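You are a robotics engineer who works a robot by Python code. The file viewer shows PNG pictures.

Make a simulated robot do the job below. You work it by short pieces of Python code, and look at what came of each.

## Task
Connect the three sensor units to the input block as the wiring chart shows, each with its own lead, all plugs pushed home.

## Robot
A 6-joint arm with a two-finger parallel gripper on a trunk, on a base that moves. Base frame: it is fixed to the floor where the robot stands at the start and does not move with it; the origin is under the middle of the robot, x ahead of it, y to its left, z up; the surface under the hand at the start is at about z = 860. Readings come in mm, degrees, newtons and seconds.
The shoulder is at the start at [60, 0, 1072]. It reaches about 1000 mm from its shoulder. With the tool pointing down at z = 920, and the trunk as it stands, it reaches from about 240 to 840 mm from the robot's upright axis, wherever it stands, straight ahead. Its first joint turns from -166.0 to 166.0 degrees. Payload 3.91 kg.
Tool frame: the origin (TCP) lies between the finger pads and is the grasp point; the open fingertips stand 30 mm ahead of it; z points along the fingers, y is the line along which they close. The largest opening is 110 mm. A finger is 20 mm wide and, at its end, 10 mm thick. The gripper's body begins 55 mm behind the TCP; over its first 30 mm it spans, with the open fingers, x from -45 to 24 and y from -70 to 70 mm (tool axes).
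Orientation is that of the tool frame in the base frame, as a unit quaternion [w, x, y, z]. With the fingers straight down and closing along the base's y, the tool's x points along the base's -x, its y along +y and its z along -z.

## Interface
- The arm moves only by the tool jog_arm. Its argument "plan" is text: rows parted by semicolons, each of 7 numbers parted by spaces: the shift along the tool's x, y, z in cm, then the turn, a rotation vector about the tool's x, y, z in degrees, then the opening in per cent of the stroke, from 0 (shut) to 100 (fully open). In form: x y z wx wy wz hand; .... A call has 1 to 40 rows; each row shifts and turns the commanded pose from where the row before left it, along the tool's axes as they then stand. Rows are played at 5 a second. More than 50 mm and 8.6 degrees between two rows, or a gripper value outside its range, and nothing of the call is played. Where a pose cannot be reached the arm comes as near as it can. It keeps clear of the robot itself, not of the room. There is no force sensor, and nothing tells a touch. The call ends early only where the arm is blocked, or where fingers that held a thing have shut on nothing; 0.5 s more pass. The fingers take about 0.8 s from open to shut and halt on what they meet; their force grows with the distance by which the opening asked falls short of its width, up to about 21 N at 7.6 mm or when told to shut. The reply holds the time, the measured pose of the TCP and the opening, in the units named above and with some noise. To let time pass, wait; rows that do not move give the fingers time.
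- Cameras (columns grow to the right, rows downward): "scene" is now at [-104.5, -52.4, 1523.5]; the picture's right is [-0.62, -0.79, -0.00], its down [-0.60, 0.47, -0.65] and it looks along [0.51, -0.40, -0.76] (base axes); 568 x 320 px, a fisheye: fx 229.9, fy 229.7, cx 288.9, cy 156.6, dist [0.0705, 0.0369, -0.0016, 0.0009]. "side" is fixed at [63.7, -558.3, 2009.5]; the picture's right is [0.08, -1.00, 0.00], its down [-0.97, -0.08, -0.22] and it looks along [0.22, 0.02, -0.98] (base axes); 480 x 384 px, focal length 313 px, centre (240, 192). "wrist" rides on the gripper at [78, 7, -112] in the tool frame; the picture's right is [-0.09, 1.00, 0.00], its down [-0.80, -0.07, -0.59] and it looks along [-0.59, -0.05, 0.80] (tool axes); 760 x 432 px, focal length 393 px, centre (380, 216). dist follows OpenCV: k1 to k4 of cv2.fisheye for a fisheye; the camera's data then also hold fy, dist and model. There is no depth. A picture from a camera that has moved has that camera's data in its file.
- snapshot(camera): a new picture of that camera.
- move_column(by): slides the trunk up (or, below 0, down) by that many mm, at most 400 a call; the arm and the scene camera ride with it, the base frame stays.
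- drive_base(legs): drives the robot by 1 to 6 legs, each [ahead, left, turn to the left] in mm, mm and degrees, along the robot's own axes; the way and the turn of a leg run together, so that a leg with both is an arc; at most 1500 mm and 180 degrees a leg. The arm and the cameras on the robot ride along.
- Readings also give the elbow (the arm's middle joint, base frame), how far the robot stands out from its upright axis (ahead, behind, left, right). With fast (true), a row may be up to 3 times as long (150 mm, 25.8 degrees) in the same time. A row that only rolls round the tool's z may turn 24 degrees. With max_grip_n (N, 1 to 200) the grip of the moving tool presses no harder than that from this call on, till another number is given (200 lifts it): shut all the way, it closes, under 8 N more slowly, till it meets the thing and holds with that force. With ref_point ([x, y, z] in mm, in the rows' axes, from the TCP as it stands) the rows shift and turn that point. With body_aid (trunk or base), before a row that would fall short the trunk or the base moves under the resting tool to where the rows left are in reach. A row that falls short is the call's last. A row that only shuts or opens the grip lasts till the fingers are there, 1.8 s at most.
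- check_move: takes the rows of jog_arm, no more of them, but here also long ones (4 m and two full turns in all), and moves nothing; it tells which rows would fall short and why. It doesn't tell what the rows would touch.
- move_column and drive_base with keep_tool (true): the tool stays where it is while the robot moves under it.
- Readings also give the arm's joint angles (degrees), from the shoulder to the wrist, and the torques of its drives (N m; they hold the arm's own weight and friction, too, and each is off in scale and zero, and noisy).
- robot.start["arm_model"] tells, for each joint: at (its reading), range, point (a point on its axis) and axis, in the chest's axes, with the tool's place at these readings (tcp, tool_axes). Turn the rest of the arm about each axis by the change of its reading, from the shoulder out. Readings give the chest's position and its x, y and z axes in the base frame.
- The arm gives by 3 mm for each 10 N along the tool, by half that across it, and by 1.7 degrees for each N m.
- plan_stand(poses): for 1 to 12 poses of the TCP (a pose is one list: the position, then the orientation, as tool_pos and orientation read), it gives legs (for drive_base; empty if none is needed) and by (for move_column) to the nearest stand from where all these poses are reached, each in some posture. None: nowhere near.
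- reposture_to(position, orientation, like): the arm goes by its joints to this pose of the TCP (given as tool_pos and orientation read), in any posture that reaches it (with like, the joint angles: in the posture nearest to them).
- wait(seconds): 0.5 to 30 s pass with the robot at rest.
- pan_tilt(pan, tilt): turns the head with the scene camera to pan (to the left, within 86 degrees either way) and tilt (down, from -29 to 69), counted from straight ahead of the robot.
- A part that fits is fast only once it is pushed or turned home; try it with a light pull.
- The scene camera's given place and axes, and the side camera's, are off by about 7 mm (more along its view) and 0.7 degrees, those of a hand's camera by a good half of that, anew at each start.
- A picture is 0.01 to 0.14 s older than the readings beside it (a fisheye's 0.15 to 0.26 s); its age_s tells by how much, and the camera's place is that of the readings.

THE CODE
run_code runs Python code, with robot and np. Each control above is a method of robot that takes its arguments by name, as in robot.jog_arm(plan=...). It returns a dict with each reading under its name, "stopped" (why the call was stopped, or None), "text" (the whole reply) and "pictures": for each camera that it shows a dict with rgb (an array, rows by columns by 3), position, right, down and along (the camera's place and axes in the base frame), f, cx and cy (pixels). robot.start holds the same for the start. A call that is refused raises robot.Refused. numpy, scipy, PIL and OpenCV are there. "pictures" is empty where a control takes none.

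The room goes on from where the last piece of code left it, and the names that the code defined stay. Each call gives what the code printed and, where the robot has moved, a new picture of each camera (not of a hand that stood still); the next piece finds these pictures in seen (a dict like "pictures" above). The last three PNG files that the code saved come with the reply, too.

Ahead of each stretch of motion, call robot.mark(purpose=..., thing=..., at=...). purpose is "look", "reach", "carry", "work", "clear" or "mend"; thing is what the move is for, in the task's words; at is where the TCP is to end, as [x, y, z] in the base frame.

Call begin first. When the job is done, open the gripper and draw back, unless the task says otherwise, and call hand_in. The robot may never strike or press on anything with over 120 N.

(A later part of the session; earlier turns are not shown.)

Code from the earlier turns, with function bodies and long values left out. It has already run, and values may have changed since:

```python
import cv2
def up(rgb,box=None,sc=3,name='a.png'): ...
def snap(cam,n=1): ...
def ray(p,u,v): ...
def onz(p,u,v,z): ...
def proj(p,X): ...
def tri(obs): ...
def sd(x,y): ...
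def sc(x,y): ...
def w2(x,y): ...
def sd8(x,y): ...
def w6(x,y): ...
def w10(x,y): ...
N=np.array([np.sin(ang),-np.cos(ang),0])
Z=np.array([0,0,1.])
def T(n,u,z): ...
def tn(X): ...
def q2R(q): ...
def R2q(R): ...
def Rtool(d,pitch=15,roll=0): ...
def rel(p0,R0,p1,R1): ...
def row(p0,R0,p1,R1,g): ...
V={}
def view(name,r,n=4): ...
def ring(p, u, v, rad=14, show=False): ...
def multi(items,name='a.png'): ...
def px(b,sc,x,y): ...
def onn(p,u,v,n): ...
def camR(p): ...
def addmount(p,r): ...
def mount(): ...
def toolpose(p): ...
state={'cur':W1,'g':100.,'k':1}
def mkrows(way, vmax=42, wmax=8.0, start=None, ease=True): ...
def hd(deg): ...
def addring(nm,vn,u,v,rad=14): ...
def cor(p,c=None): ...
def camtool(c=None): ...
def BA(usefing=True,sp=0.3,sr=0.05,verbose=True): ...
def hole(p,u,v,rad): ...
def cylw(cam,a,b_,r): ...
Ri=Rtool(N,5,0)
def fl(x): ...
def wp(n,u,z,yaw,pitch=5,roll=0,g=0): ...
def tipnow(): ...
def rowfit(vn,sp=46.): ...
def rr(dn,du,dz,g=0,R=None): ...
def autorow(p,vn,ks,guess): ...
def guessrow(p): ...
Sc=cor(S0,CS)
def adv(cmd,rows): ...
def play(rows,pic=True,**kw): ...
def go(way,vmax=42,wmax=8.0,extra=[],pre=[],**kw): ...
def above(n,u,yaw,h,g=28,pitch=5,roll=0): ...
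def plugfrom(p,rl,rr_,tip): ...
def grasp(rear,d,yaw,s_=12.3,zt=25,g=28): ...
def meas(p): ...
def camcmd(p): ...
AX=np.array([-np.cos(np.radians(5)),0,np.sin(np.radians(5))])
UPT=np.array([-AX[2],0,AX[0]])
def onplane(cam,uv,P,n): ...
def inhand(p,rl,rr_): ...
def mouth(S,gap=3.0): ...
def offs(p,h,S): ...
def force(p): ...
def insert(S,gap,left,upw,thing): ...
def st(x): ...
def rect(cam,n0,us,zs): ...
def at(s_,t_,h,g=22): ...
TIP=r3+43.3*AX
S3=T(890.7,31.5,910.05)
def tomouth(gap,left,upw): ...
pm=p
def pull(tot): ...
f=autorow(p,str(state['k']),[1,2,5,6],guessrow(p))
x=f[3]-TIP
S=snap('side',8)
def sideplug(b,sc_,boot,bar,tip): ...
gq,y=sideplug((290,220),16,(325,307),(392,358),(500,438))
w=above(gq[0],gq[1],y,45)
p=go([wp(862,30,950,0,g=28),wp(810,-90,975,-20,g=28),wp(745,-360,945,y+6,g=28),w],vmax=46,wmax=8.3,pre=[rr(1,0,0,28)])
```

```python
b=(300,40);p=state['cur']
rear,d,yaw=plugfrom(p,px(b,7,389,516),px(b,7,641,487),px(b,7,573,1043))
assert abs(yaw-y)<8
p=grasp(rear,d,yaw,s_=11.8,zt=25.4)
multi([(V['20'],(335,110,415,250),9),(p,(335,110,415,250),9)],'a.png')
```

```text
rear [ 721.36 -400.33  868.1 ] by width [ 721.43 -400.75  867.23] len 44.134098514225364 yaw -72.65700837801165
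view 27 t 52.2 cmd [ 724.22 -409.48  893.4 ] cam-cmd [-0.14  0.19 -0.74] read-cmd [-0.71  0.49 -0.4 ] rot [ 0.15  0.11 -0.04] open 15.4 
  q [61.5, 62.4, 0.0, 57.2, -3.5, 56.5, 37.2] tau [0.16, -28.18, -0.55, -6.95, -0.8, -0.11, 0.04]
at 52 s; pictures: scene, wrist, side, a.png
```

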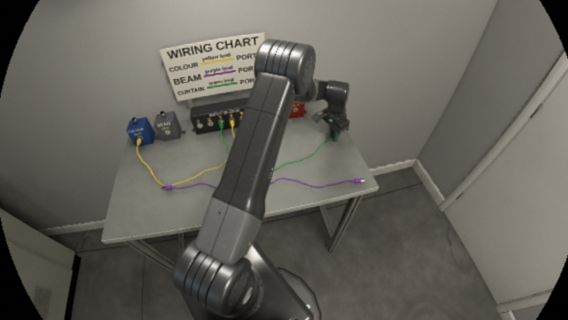

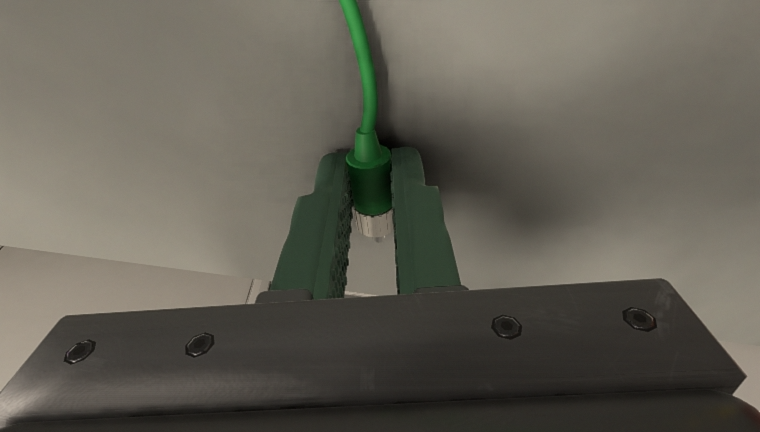

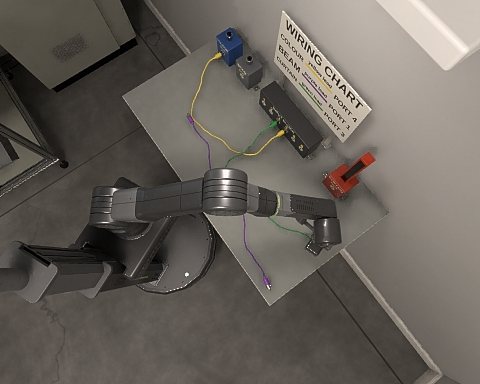

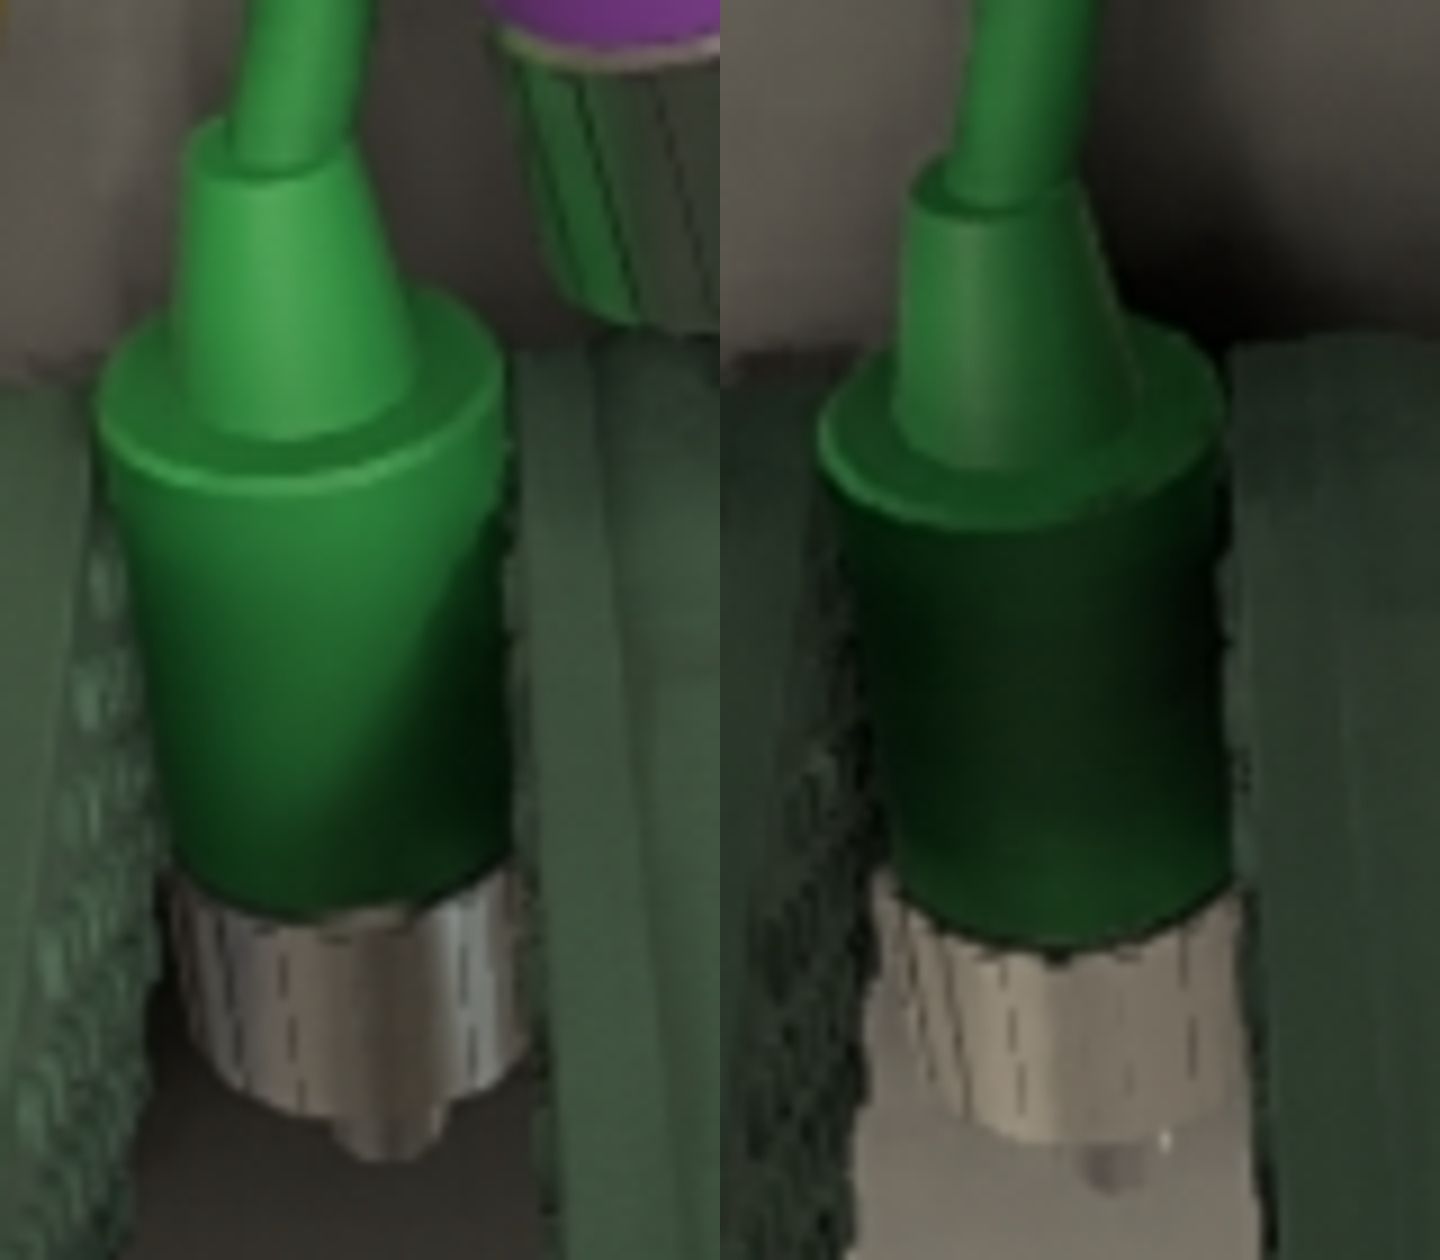

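```python
b=(335,110);pg=state['cur']
r4=inhand(pg,px(b,9,818-720,445),px(b,9,1224-720,395))
TIP=r4+43.3*AX;TIP[1]=0.1;print(TIP,proj(camtool(),TIP),px(b,9,1112-720,1194))
SU=T(890.4,-291.2,909.9)
robot.mark(purpose='carry',thing='green lead plug to the CURTAIN unit',at=fl(SU-Ri@TIP))
p=go([wp(732,-405,897,-66),wp(775,-345,922,-32),wp(815,-296,917,-3),(SU-20*N+3*Z-Ri@TIP,Ri,0)],vmax=28,wmax=8)
def findhole(p,S):
    uv=proj(camcmd(p),S);x0,y0=int(uv[0]-7),int(uv[1]-7);g=cv2.GaussianBlur(p['rgb'].mean(2).astype(np.float32),(0,0),2.5)[y0:y0+15,x0:x0+15]
    i,j=np.unravel_index(g.argmin(),g.shape);h=hole(p,x0+j+.5,y0+i+.5,10);print('pred',uv,'found',h);return h
h=findhole(p,SU);o_=offs(p,h,SU)
multi([(pg,(335,110,415,290),7),(p,(335,110,415,290),7)],'b.png')
```

```text
z0 24.622890808795347 rear [10.68  0.22 23.69] by width [10.53  0.21 23.98]
[-32.46   0.1   27.46] [378.23 241.07] [378.56 242.67]
view 28 t 55.8 cmd [ 835.67 -291.3   937.43] cam-cmd [ 0.3   0.76 -2.94] read-cmd [-0.23  0.91 -1.83] rot [0.12 0.11 0.35] open 15.4 
  q [49.5, 60.9, 0.0, 51.0, 2.2, 63.5, -25.7] tau [0.66, -29.28, -0.53, -7.87, -0.83, -0.08, -0.02]
pred [380.82 270.54] found [380.62 269.87]
prior gap 20.00 left -0.32 up -1.41
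fused gap 20.21 left -0.59 up -1.15
at 56 s; pictures: scene, wrist, side, b.png
```

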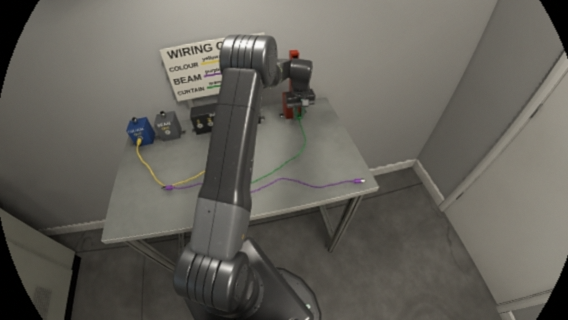

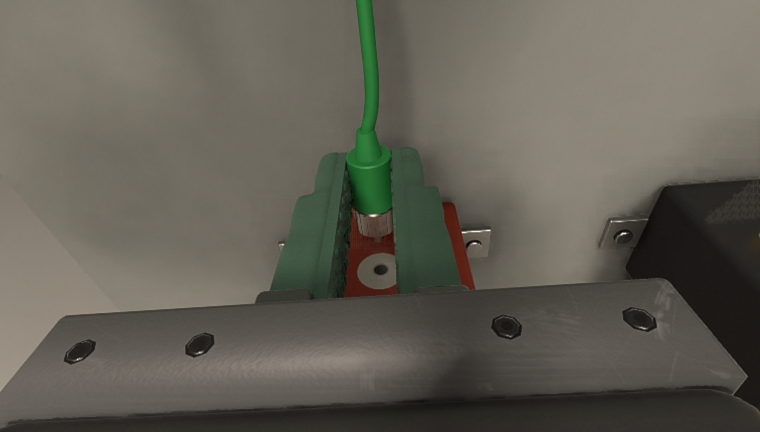

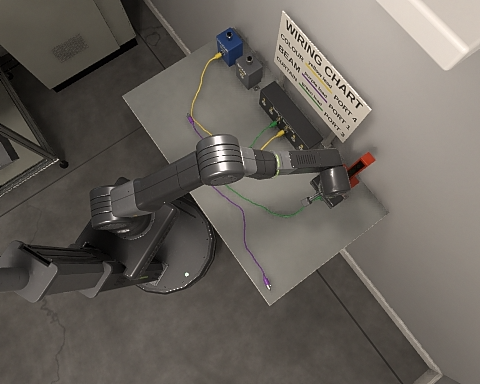

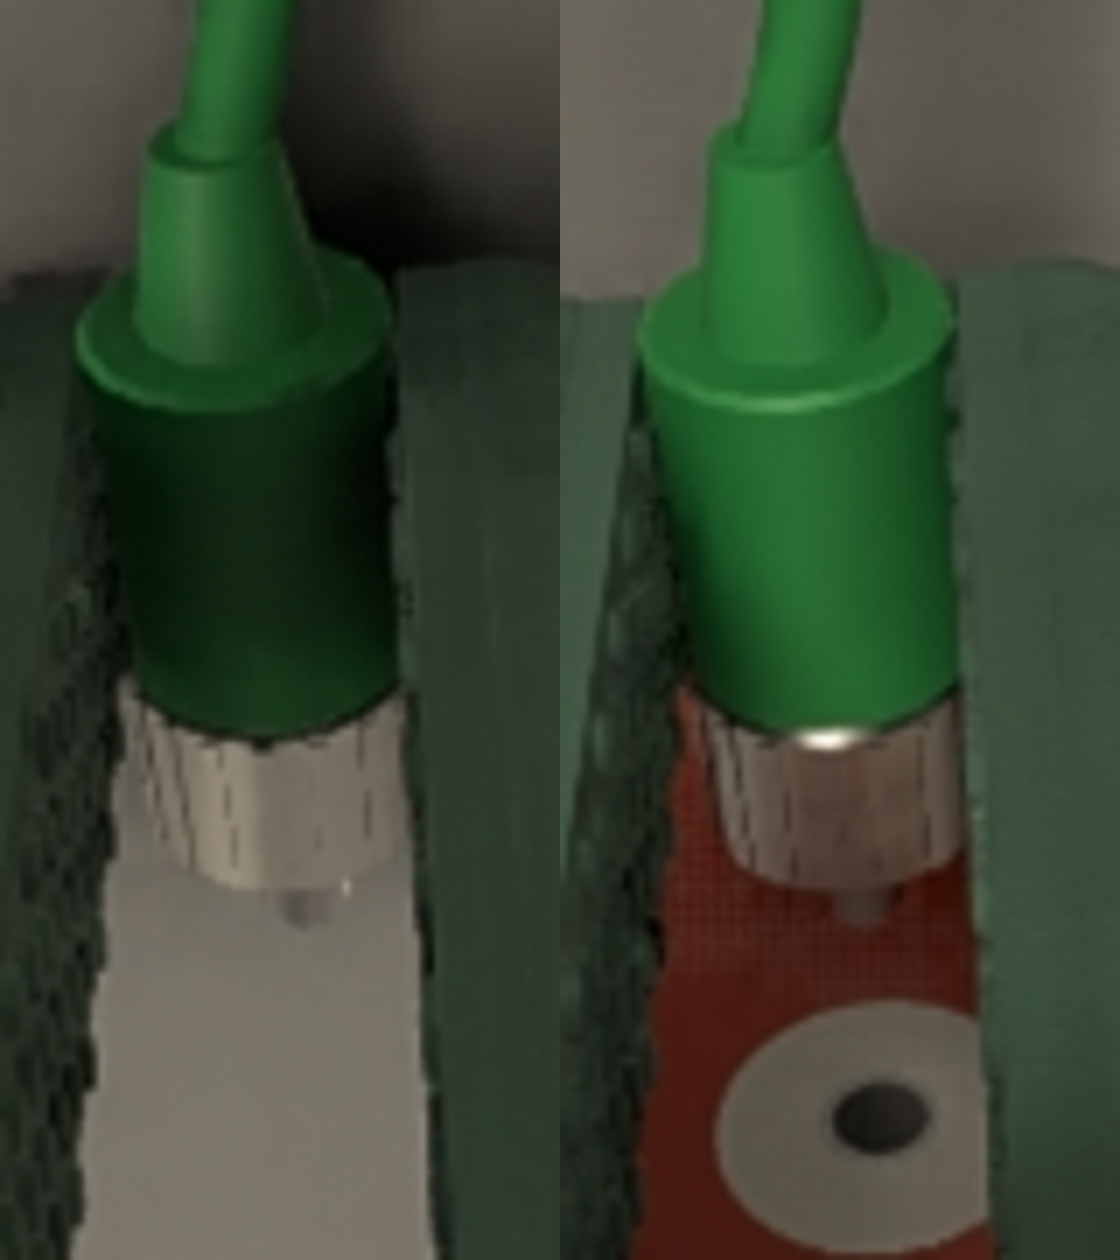

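```python
p=tomouth(o_[0]-0.7,o_[1],o_[2]);pm=p
h=findhole(p,SU);o_=offs(p,h,SU)
if abs(o_[1])<1.5 and abs(o_[2])<1.5 and 2<o_[0]<6:
    p=insert(SU,*o_,'green lead plug into the CURTAIN unit')
multi([(pm,(335,110,425,300),7),(p,(335,110,425,300),7)],'a.png')
```

```text
view 29 t 56.9 cmd [ 852.18 -291.89  936.28] cam-cmd [-0.18  1.28 -1.23] read-cmd [-0.44 -0.22 -0.98] rot [ 0.08  0.15 -0.18] open 15.4 
  q [48.9, 62.8, 0.0, 47.0, 2.1, 65.7, -25.6] tau [-0.06, -29.33, -0.49, -7.99, -0.79, -0.12, 0.01]
pred [378.77 246.32] found [377.49 246.32]
prior gap 3.74 left 0.18 up -1.06
fused gap 3.97 left -0.62 up -0.77
view 30 t 57.8 cmd [ 859.64 -292.5   935.51] cam-cmd [-1.21 -0.28 -1.38] read-cmd [-1.55  0.74 -1.01] rot [ 0.01  0.29 -0.27] open 15.4 
  q [48.8, 63.9, 0.0, 45.0, 2.2, 66.8, -25.6] tau [0.19, -29.67, -0.6, -9.5, -0.95, -0.68, 0.1]
force 2.5322121354019194
view 31 t 58.8 cmd [ 873.64 -292.5   935.51] cam-cmd [-7.19 -0.52 -0.93] read-cmd [-7.53  0.72 -1.61] rot [-0.33  1.01 -0.14] open 15.4 
  q [48.4, 65.5, 0.0, 41.6, 2.0, 69.3, -25.0] tau [-4.03, -31.71, -0.59, -14.6, -0.32, -3.98, 0.1]
force 16.90655961554646
tip in [10.17 -0.84 -0.79]
at 59 s; pictures: scene, wrist, side, a.png
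```

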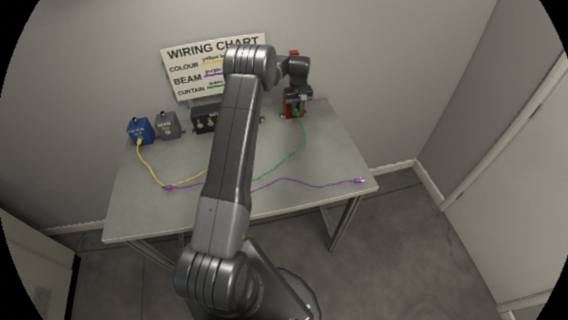

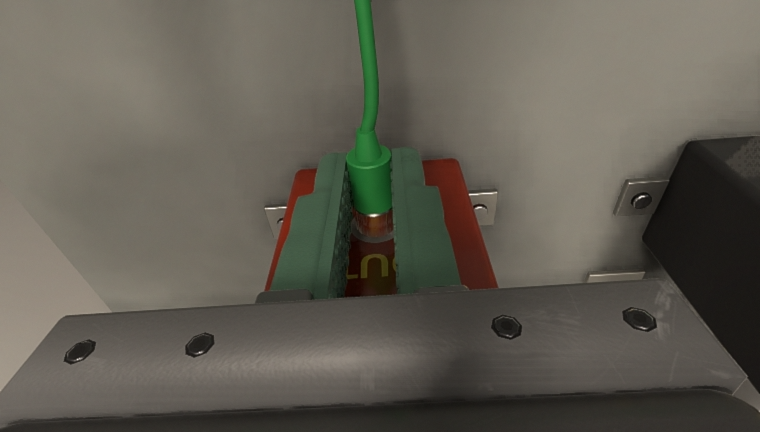

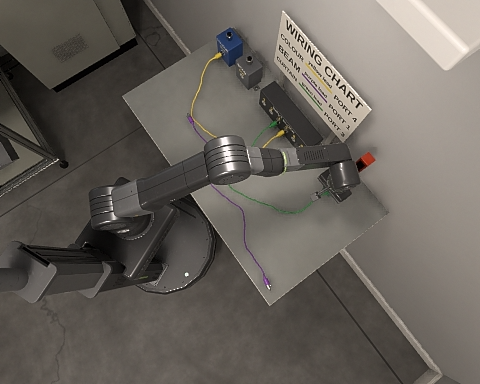

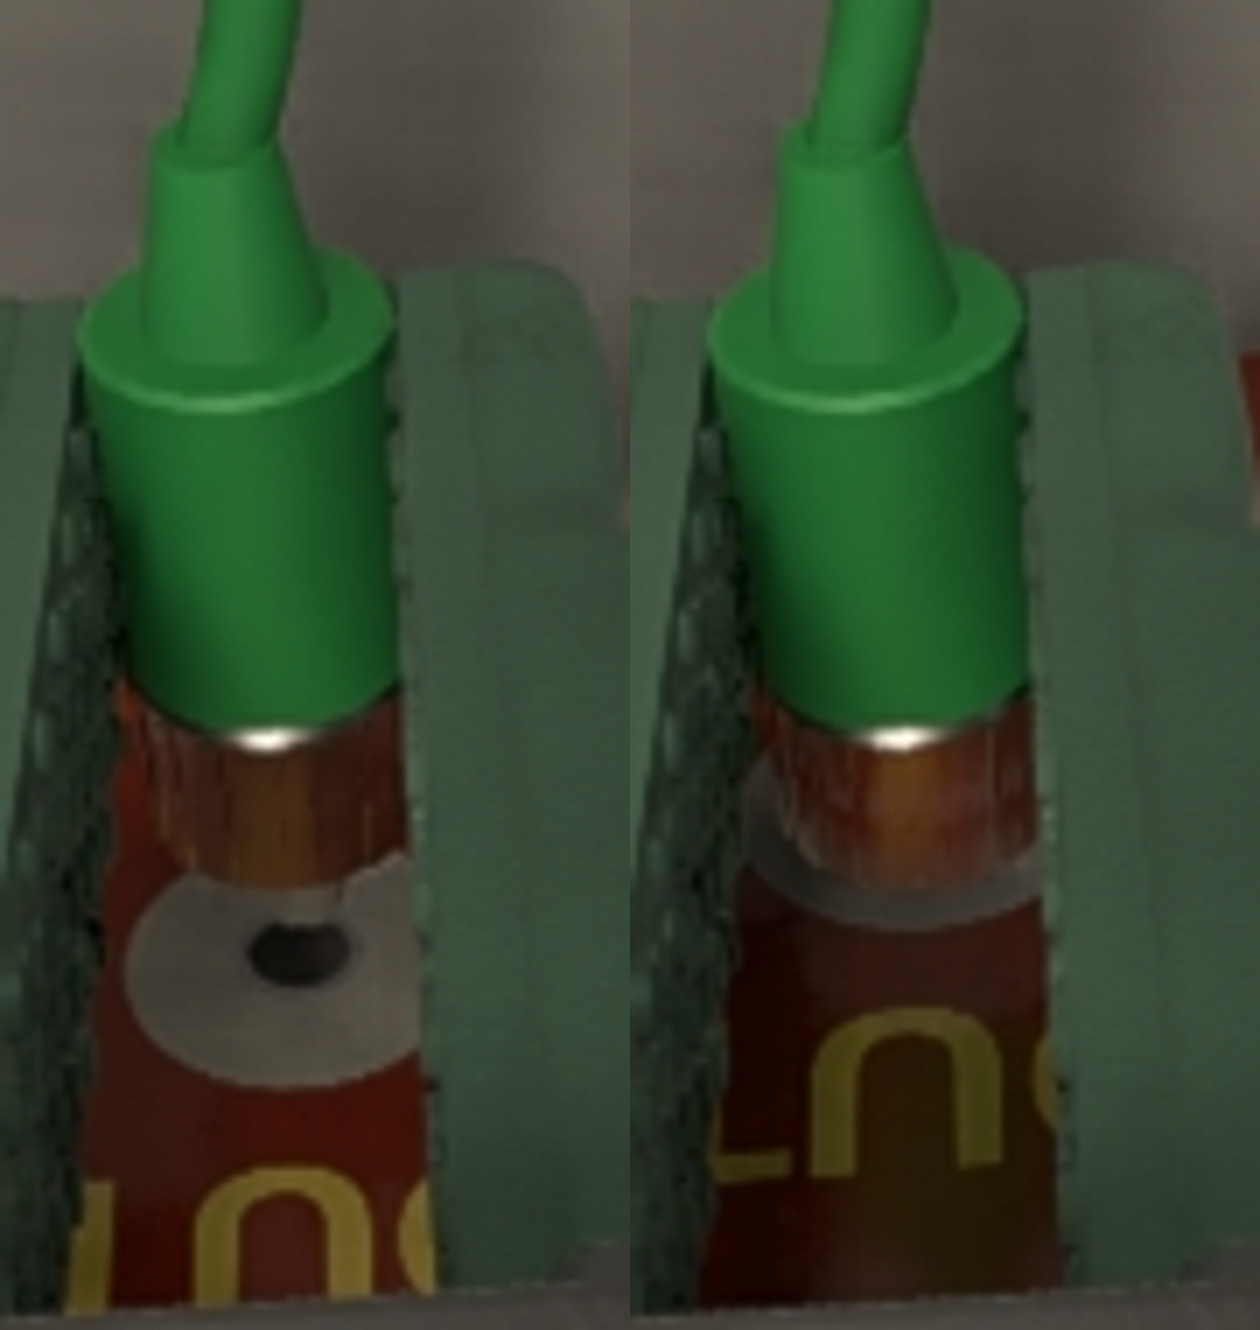

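```python
p=pull(9.3)
S=snap('side',8);C=snap('scene',8)
multi([(S,(170,90,225,150),14),(C,(145,165,195,205),12)],'b.png')
up(S['rgb'],(170,20,400,310),4,'c.png')
```

```text
view 32 t 59.6 cmd [ 864.34 -292.5   935.51] cam-cmd [ 1.87  0.14 -1.11] read-cmd [ 1.26  0.89 -2.11] rot [ 0.04 -0.06 -0.16] open 15.4 
  q [48.6, 64.5, 0.0, 43.6, 2.2, 67.2, -25.2] tau [2.51, -30.83, -0.63, -7.68, -1.25, 0.82, 0.0]
at 60 s; pictures: scene, wrist, side, a.png, b.png, c.png
```

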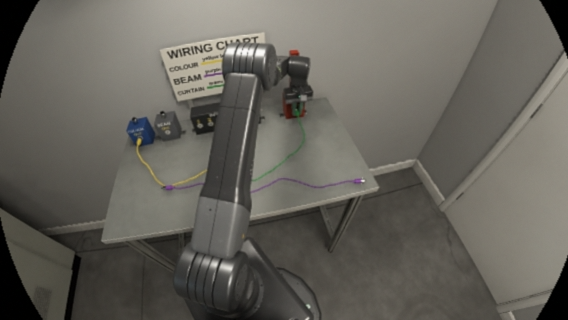

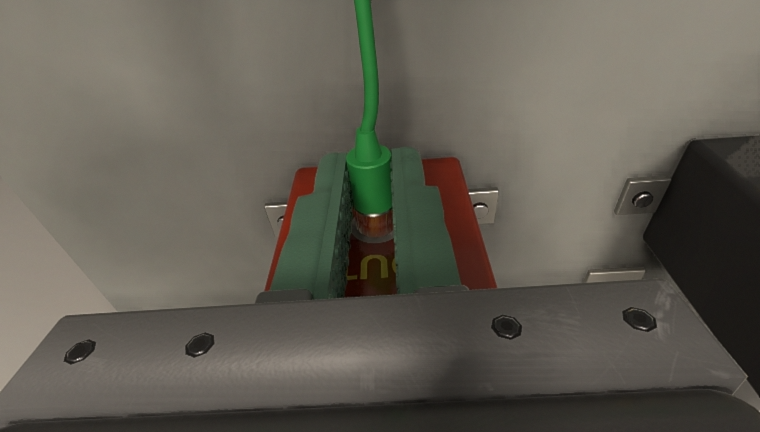

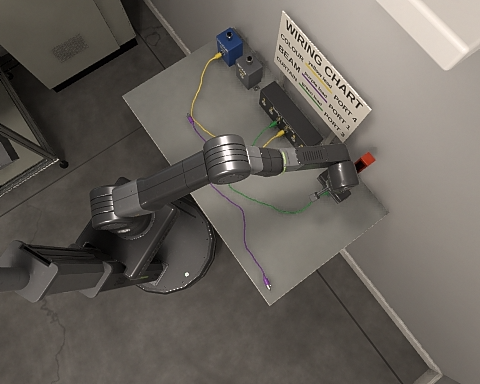

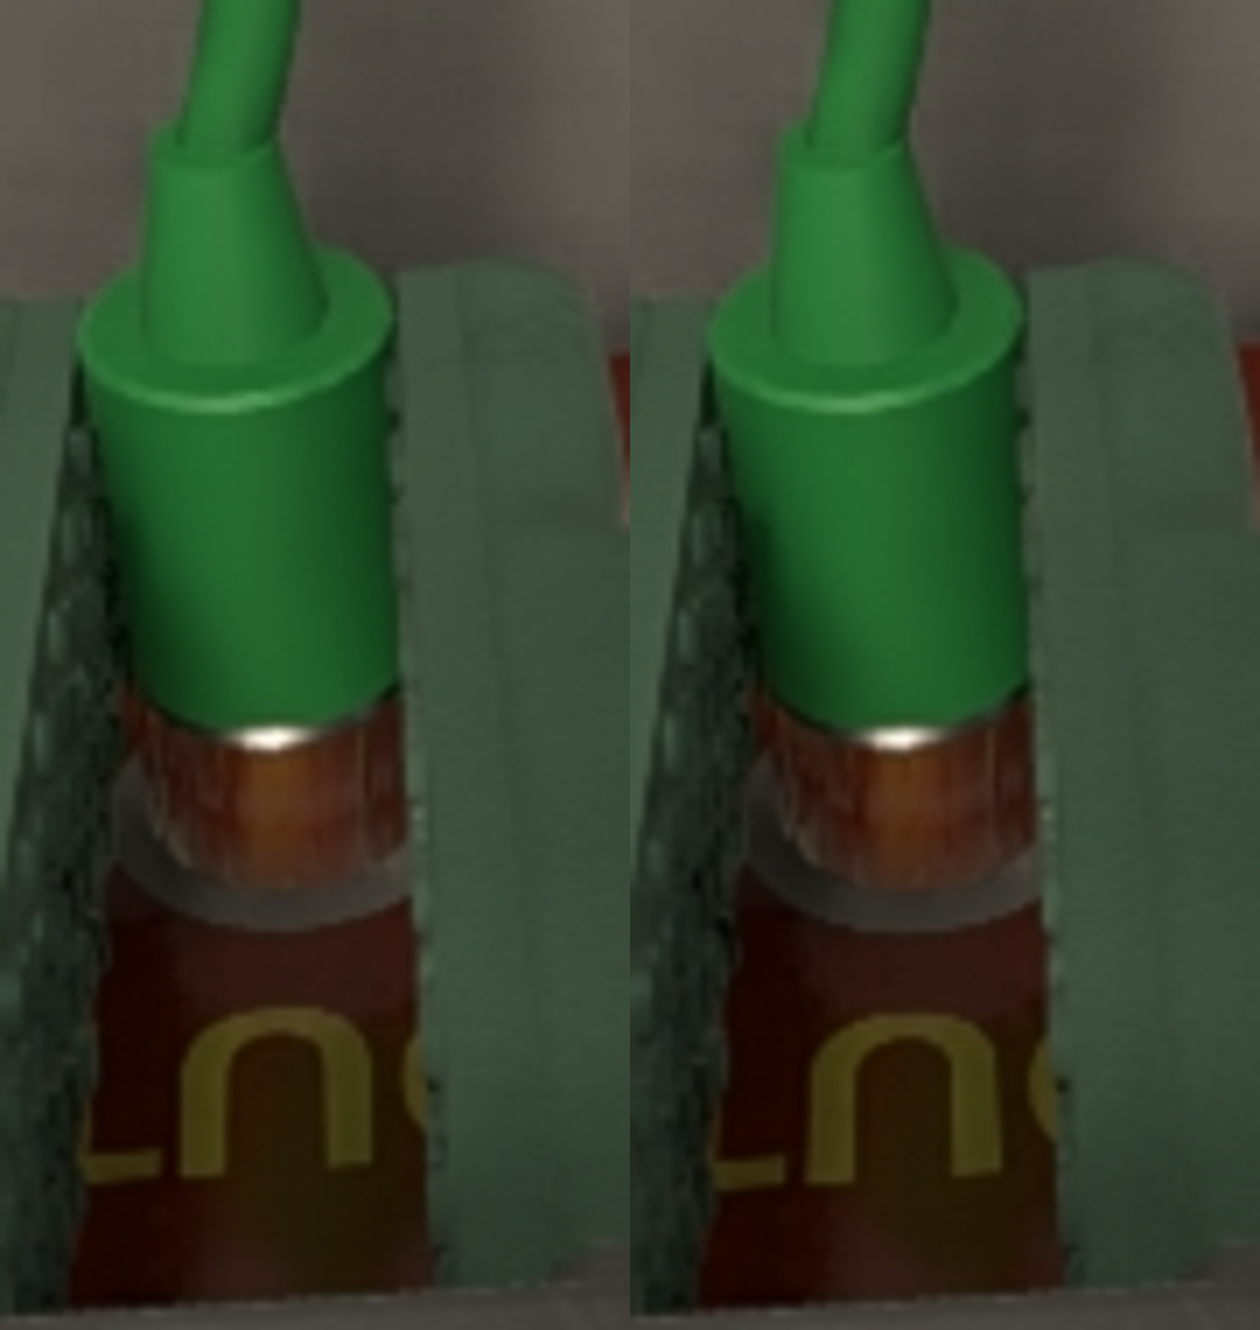

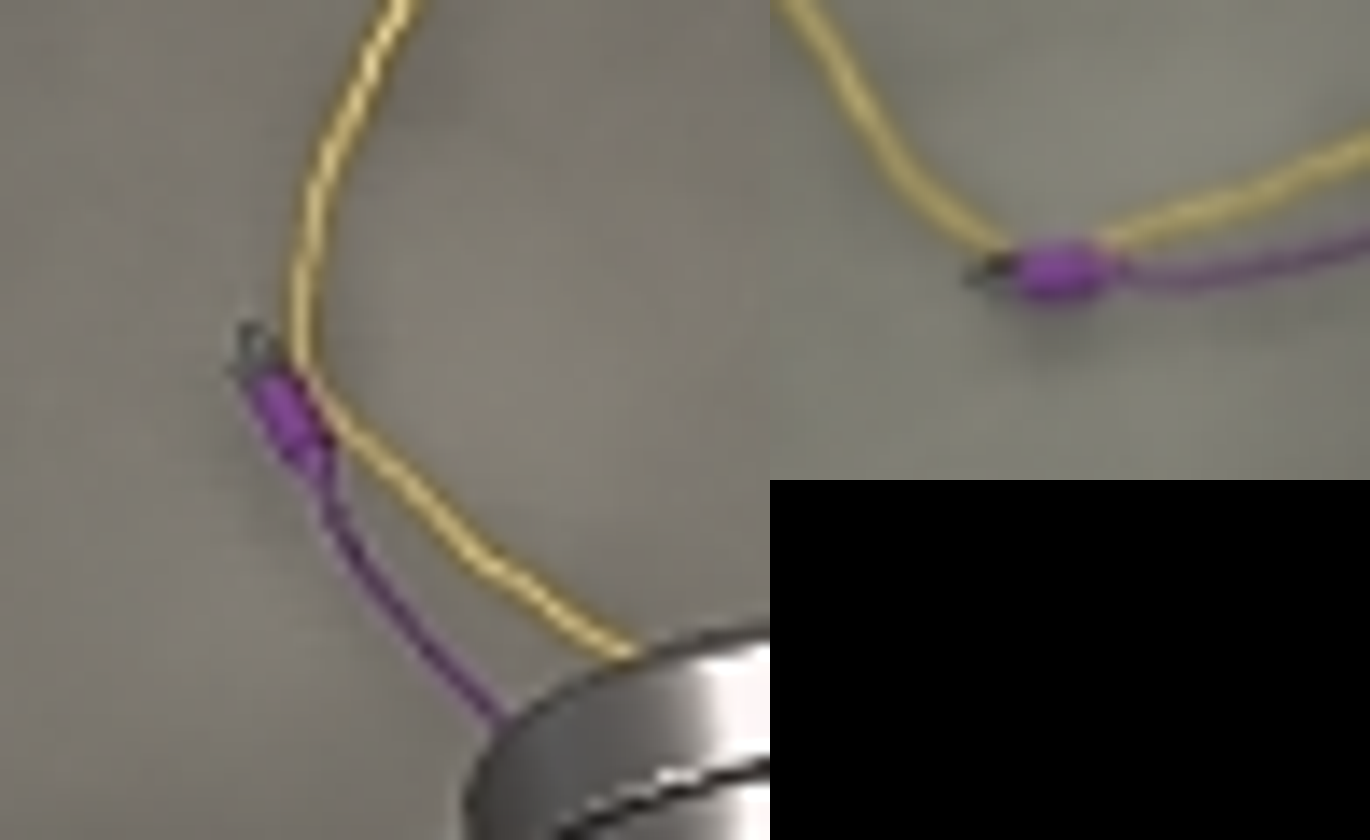

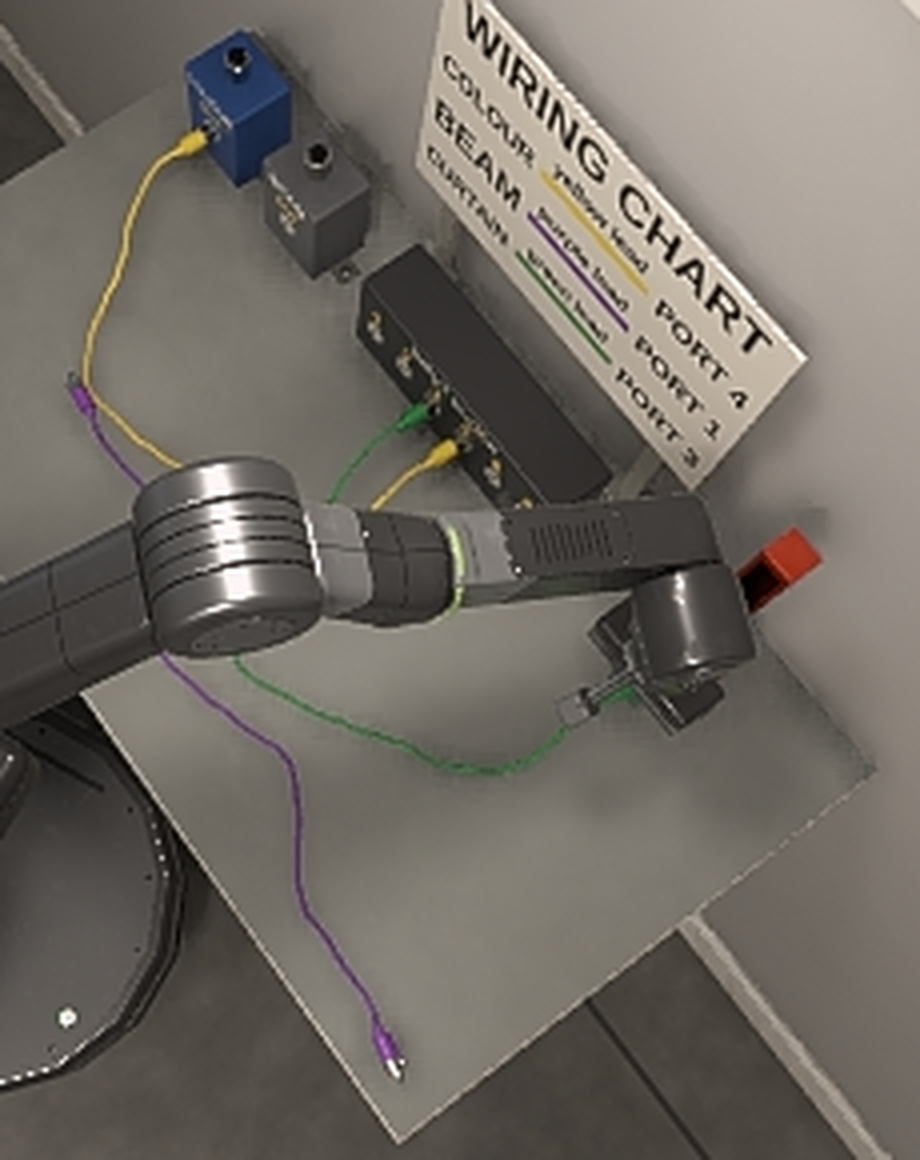

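```python
gq,y=sideplug((170,90),14,(320,478),(288,412),(243,325))
w=above(gq[0]+2,gq[1]+10,y,45,g=22)
robot.mark(purpose='reach',thing='purple lead, left plug',at=fl(above(gq[0],gq[1],y,0)[0]))
p=go([wp(857,-292,948,0,g=28),wp(790,-190,970,12,g=28),wp(650,220,945,y-6,g=22),w],vmax=46,wmax=8.3,pre=[rr(1,0,0,28)])
up(p['rgb'],(270,0,490,230),6,'a.png')
```

```text
[627.41 252.   868.  ] 80.8600904286385
view 33 t 64.1 cmd [628.44 255.97 937.73] cam-cmd [-0.92 -2.99  1.03] read-cmd [-0.21 -2.75  1.17] rot [ 0.04 -0.29  0.18] open 25.4 
  q [-9.9, 36.6, 0.0, 100.8, 6.0, 38.9, -51.1] tau [0.36, -17.54, -0.6, -5.06, -0.48, 0.08, -0.02]
at 64 s; pictures: scene, wrist, side, a.png
```

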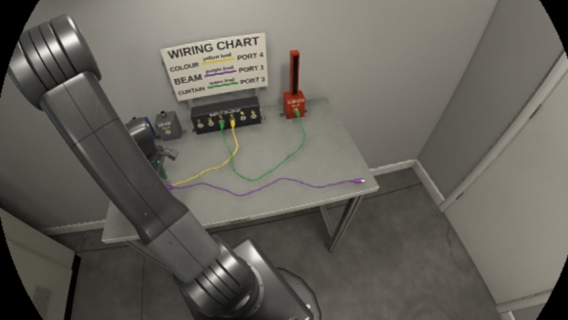

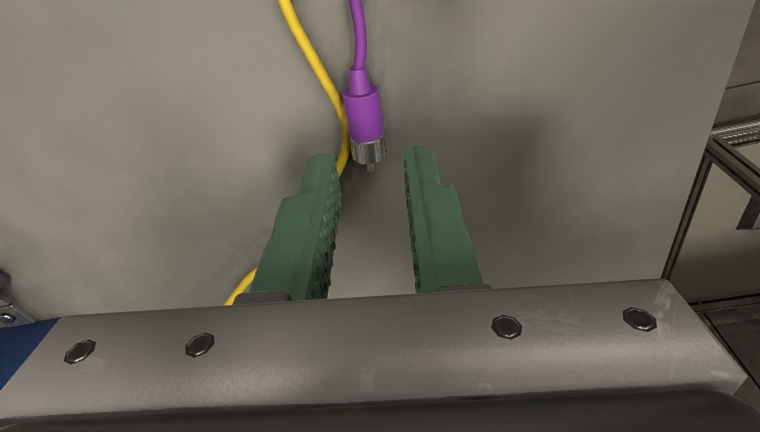

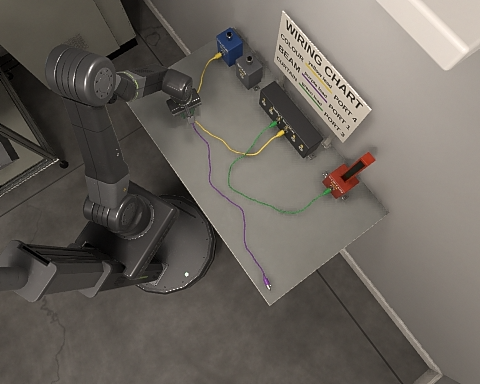

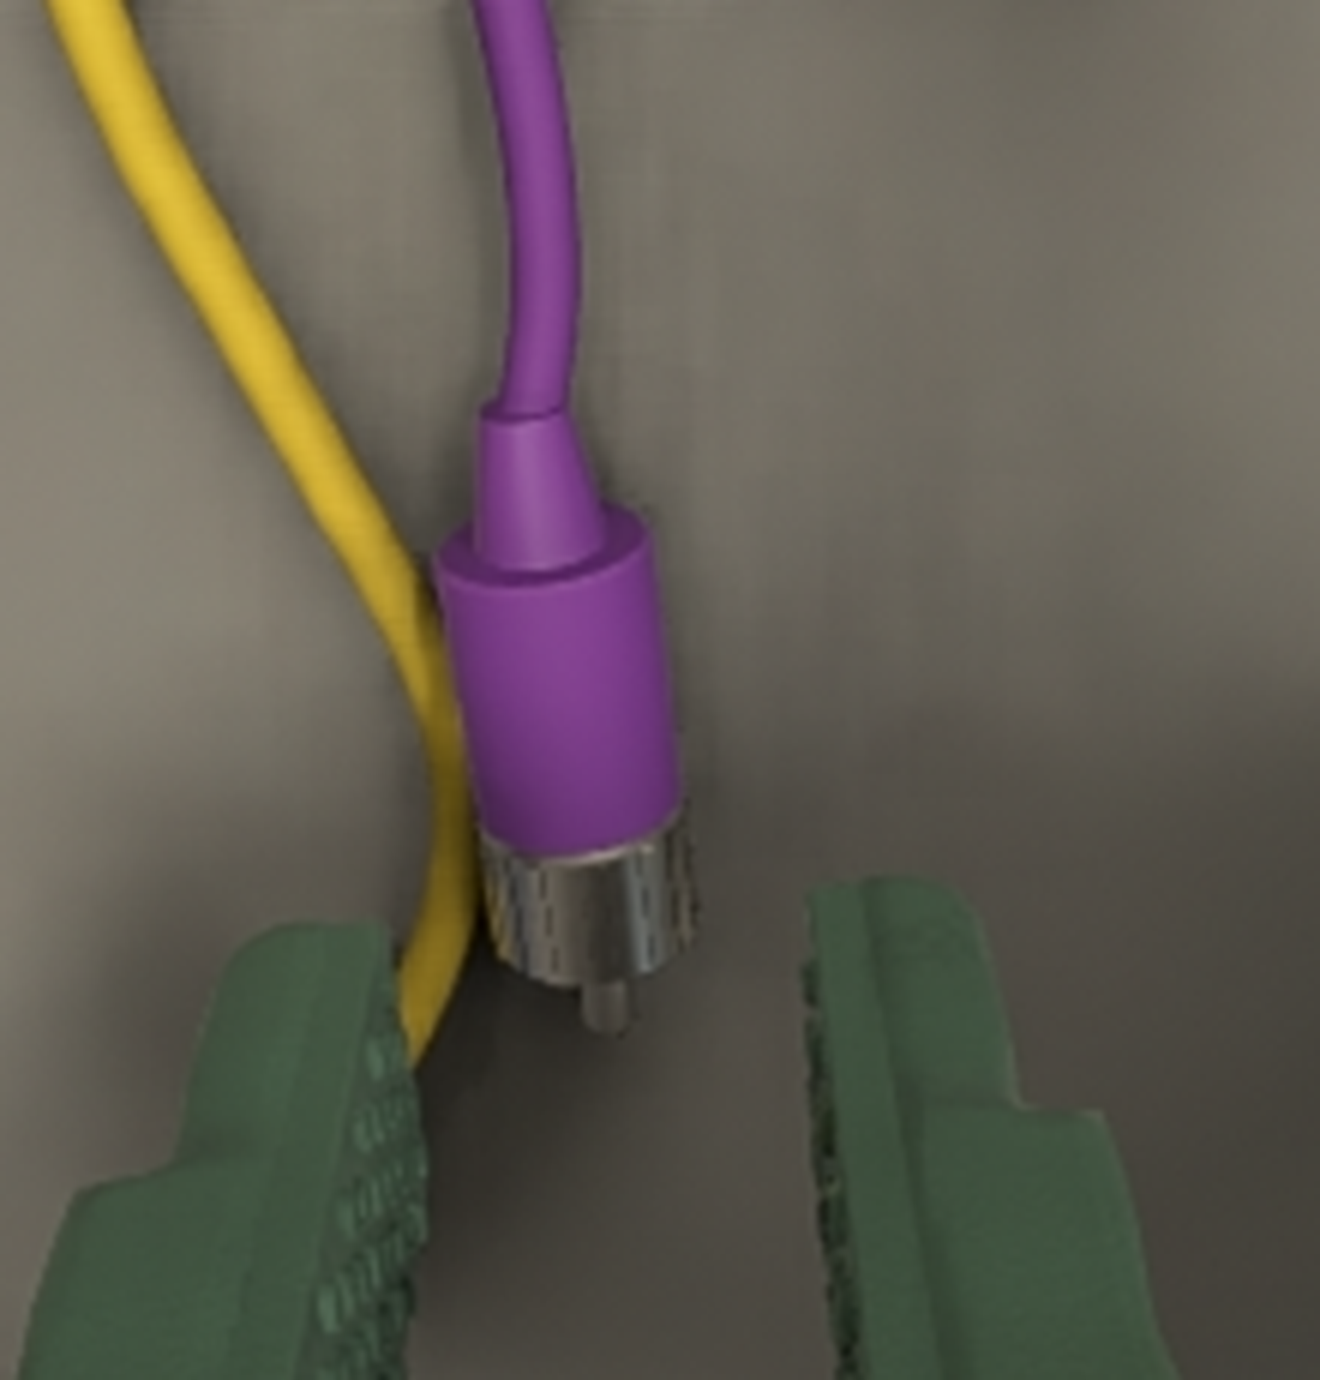

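```python
b=(270,0);p=state['cur']
rear,d,yaw=plugfrom(p,px(b,6,435,562),px(b,6,651,530),px(b,6,608,1037))
e=np.cross(Z,d);c=camcmd(p)
for x,y in [(90,10),(170,190),(270,370),(380,570),(445,750),(450,900),(415,1020),((252-270)*6,275*6),((229-270)*6,303*6)]: print('yellow',st(onz(c,*px(b,6,x,y),862.6)),st(onz(c,*px(b,6,x,y),870)))
```

```text
rear [629.06 239.32 868.1 ] by width [629.69 241.13 863.74] len 44.38166310867725 yaw 81.39540951599697
yellow [-37.15 -25.56] [-38.66 -23.89]
yellow [-25.62 -22.89] [-27.63 -21.33]
yellow [-12.8 -18.5] [-15.35 -17.13]
yellow [  3.04 -13.17] [ -0.18 -12.03]
yellow [ 18.71 -10.56] [14.82 -9.52]
yellow [ 32.75 -12.31] [ 28.26 -11.2 ]
yellow [ 44.65 -17.27] [ 39.65 -15.95]
yellow [122.95 -89.35] [114.62 -84.96]
yellow [ 151.37 -115.32] [ 141.83 -109.82]
at 64 s; pictures: none, as the robot has not moved
```

```python
R=Rtool(hd(yaw),5)
def at(s_,t_,h,g=22): return (rear+s_*d+t_*e+h*Z-R[:,2]*25.0,R,g)
p=go([at(60,7,14),at(60,6.5,0.5),at(50,0,0),at(12.0,-1,0)],vmax=14)
up(p['rgb'],(270,30,490,270),5.5,'a.png')
```

```text
view 34 t 66.6 cmd [631.51 248.88 893.  ] cam-cmd [-0.1   0.77 -0.37] read-cmd [ 0.34  0.58 -0.  ] rot [ 0.12 -0.26  0.25] open 25.4 
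  q [-9.0, 42.5, 0.0, 101.1, 7.0, 32.9, -53.6] tau [0.04, -19.18, -0.55, -3.92, -0.51, -0.07, 0.03]
at 67 s; pictures: scene, wrist, side, a.png
```

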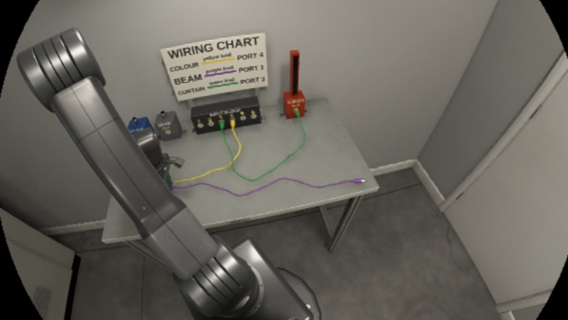

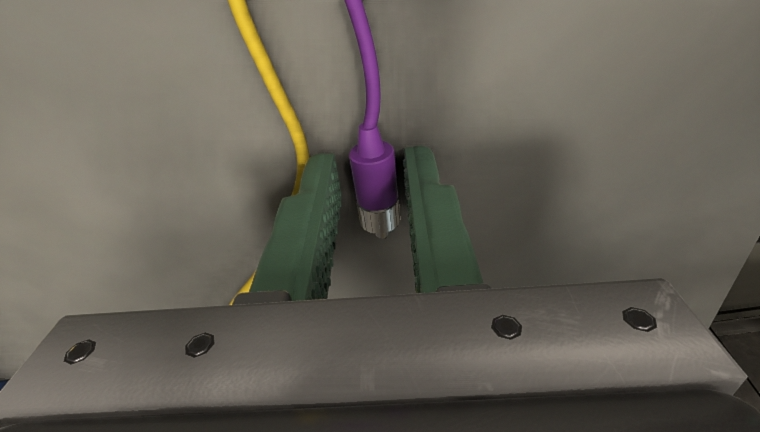

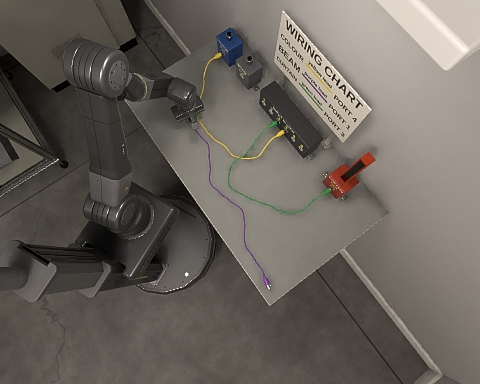

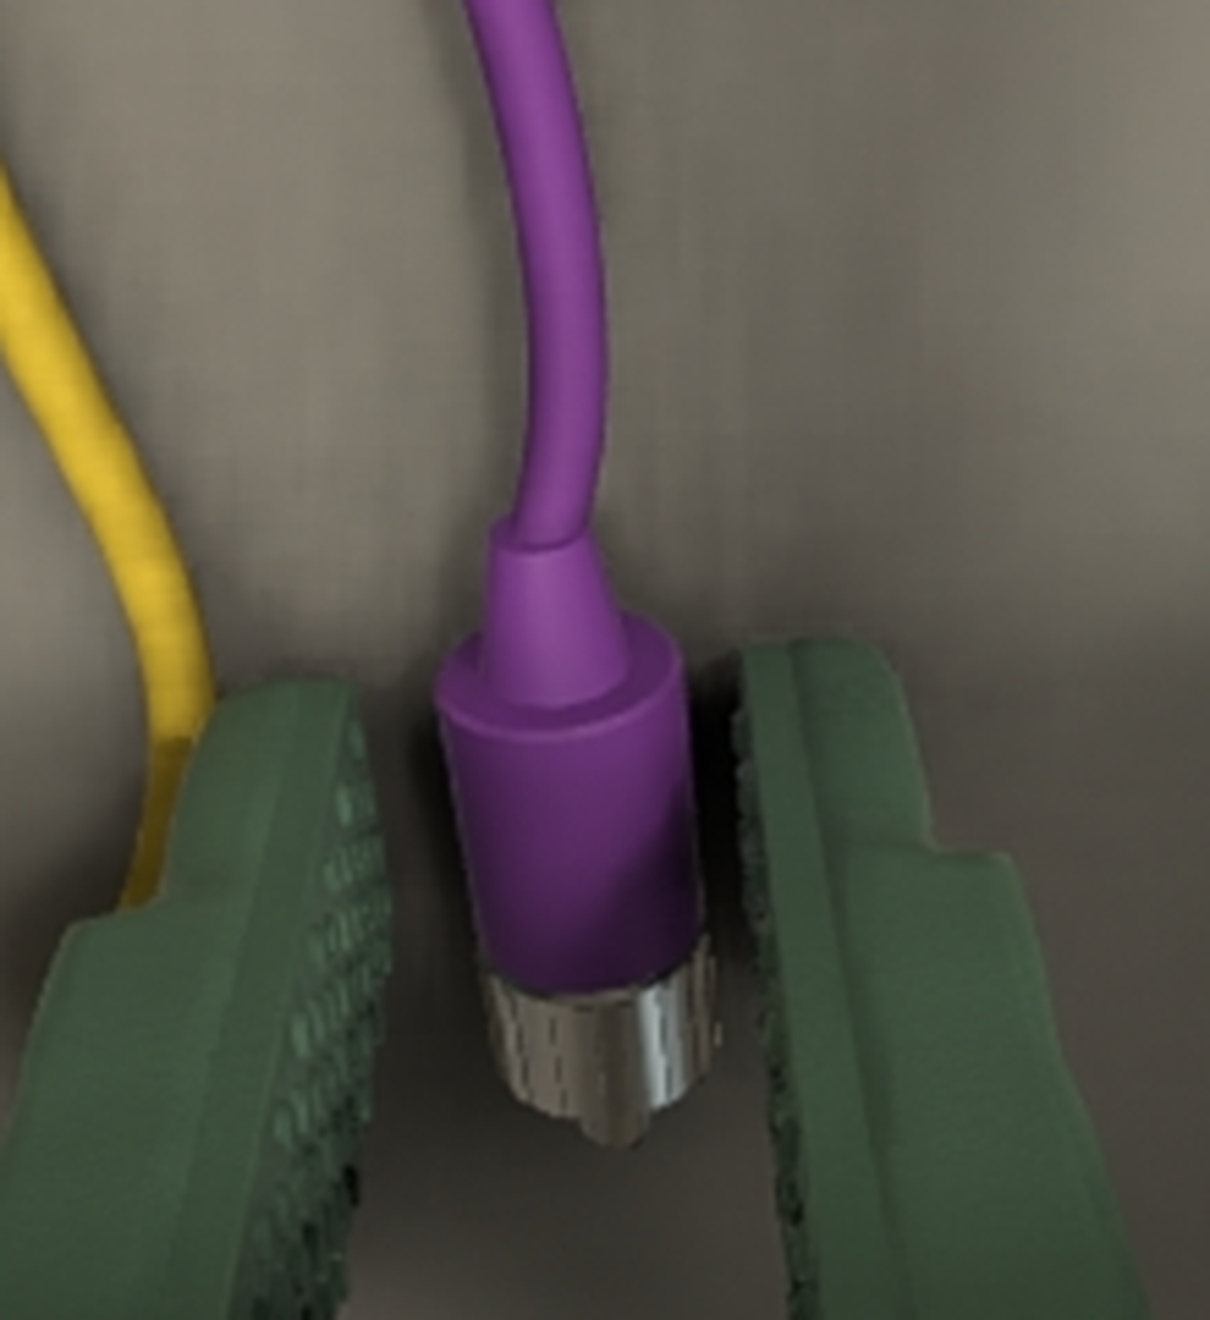

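```python
p=play(['0 0 0 0 0 0 0'])
multi([(V['20'],(335,110,415,250),9),(p,(335,110,415,250),9)],'a.png')
```

```text
view 35 t 67.4 cmd [631.51 248.88 893.  ] cam-cmd [-0.4   0.73 -0.15] read-cmd [-0.01  0.49  0.3 ] rot [ 0.07 -0.2   0.26] open 15.1 
  q [-9.0, 42.5, 0.0, 101.2, 7.0, 33.0, -53.6] tau [0.0, -18.79, -0.56, -4.01, -0.46, 0.0, 0.03]
at 67 s; pictures: scene, wrist, side, a.png
```

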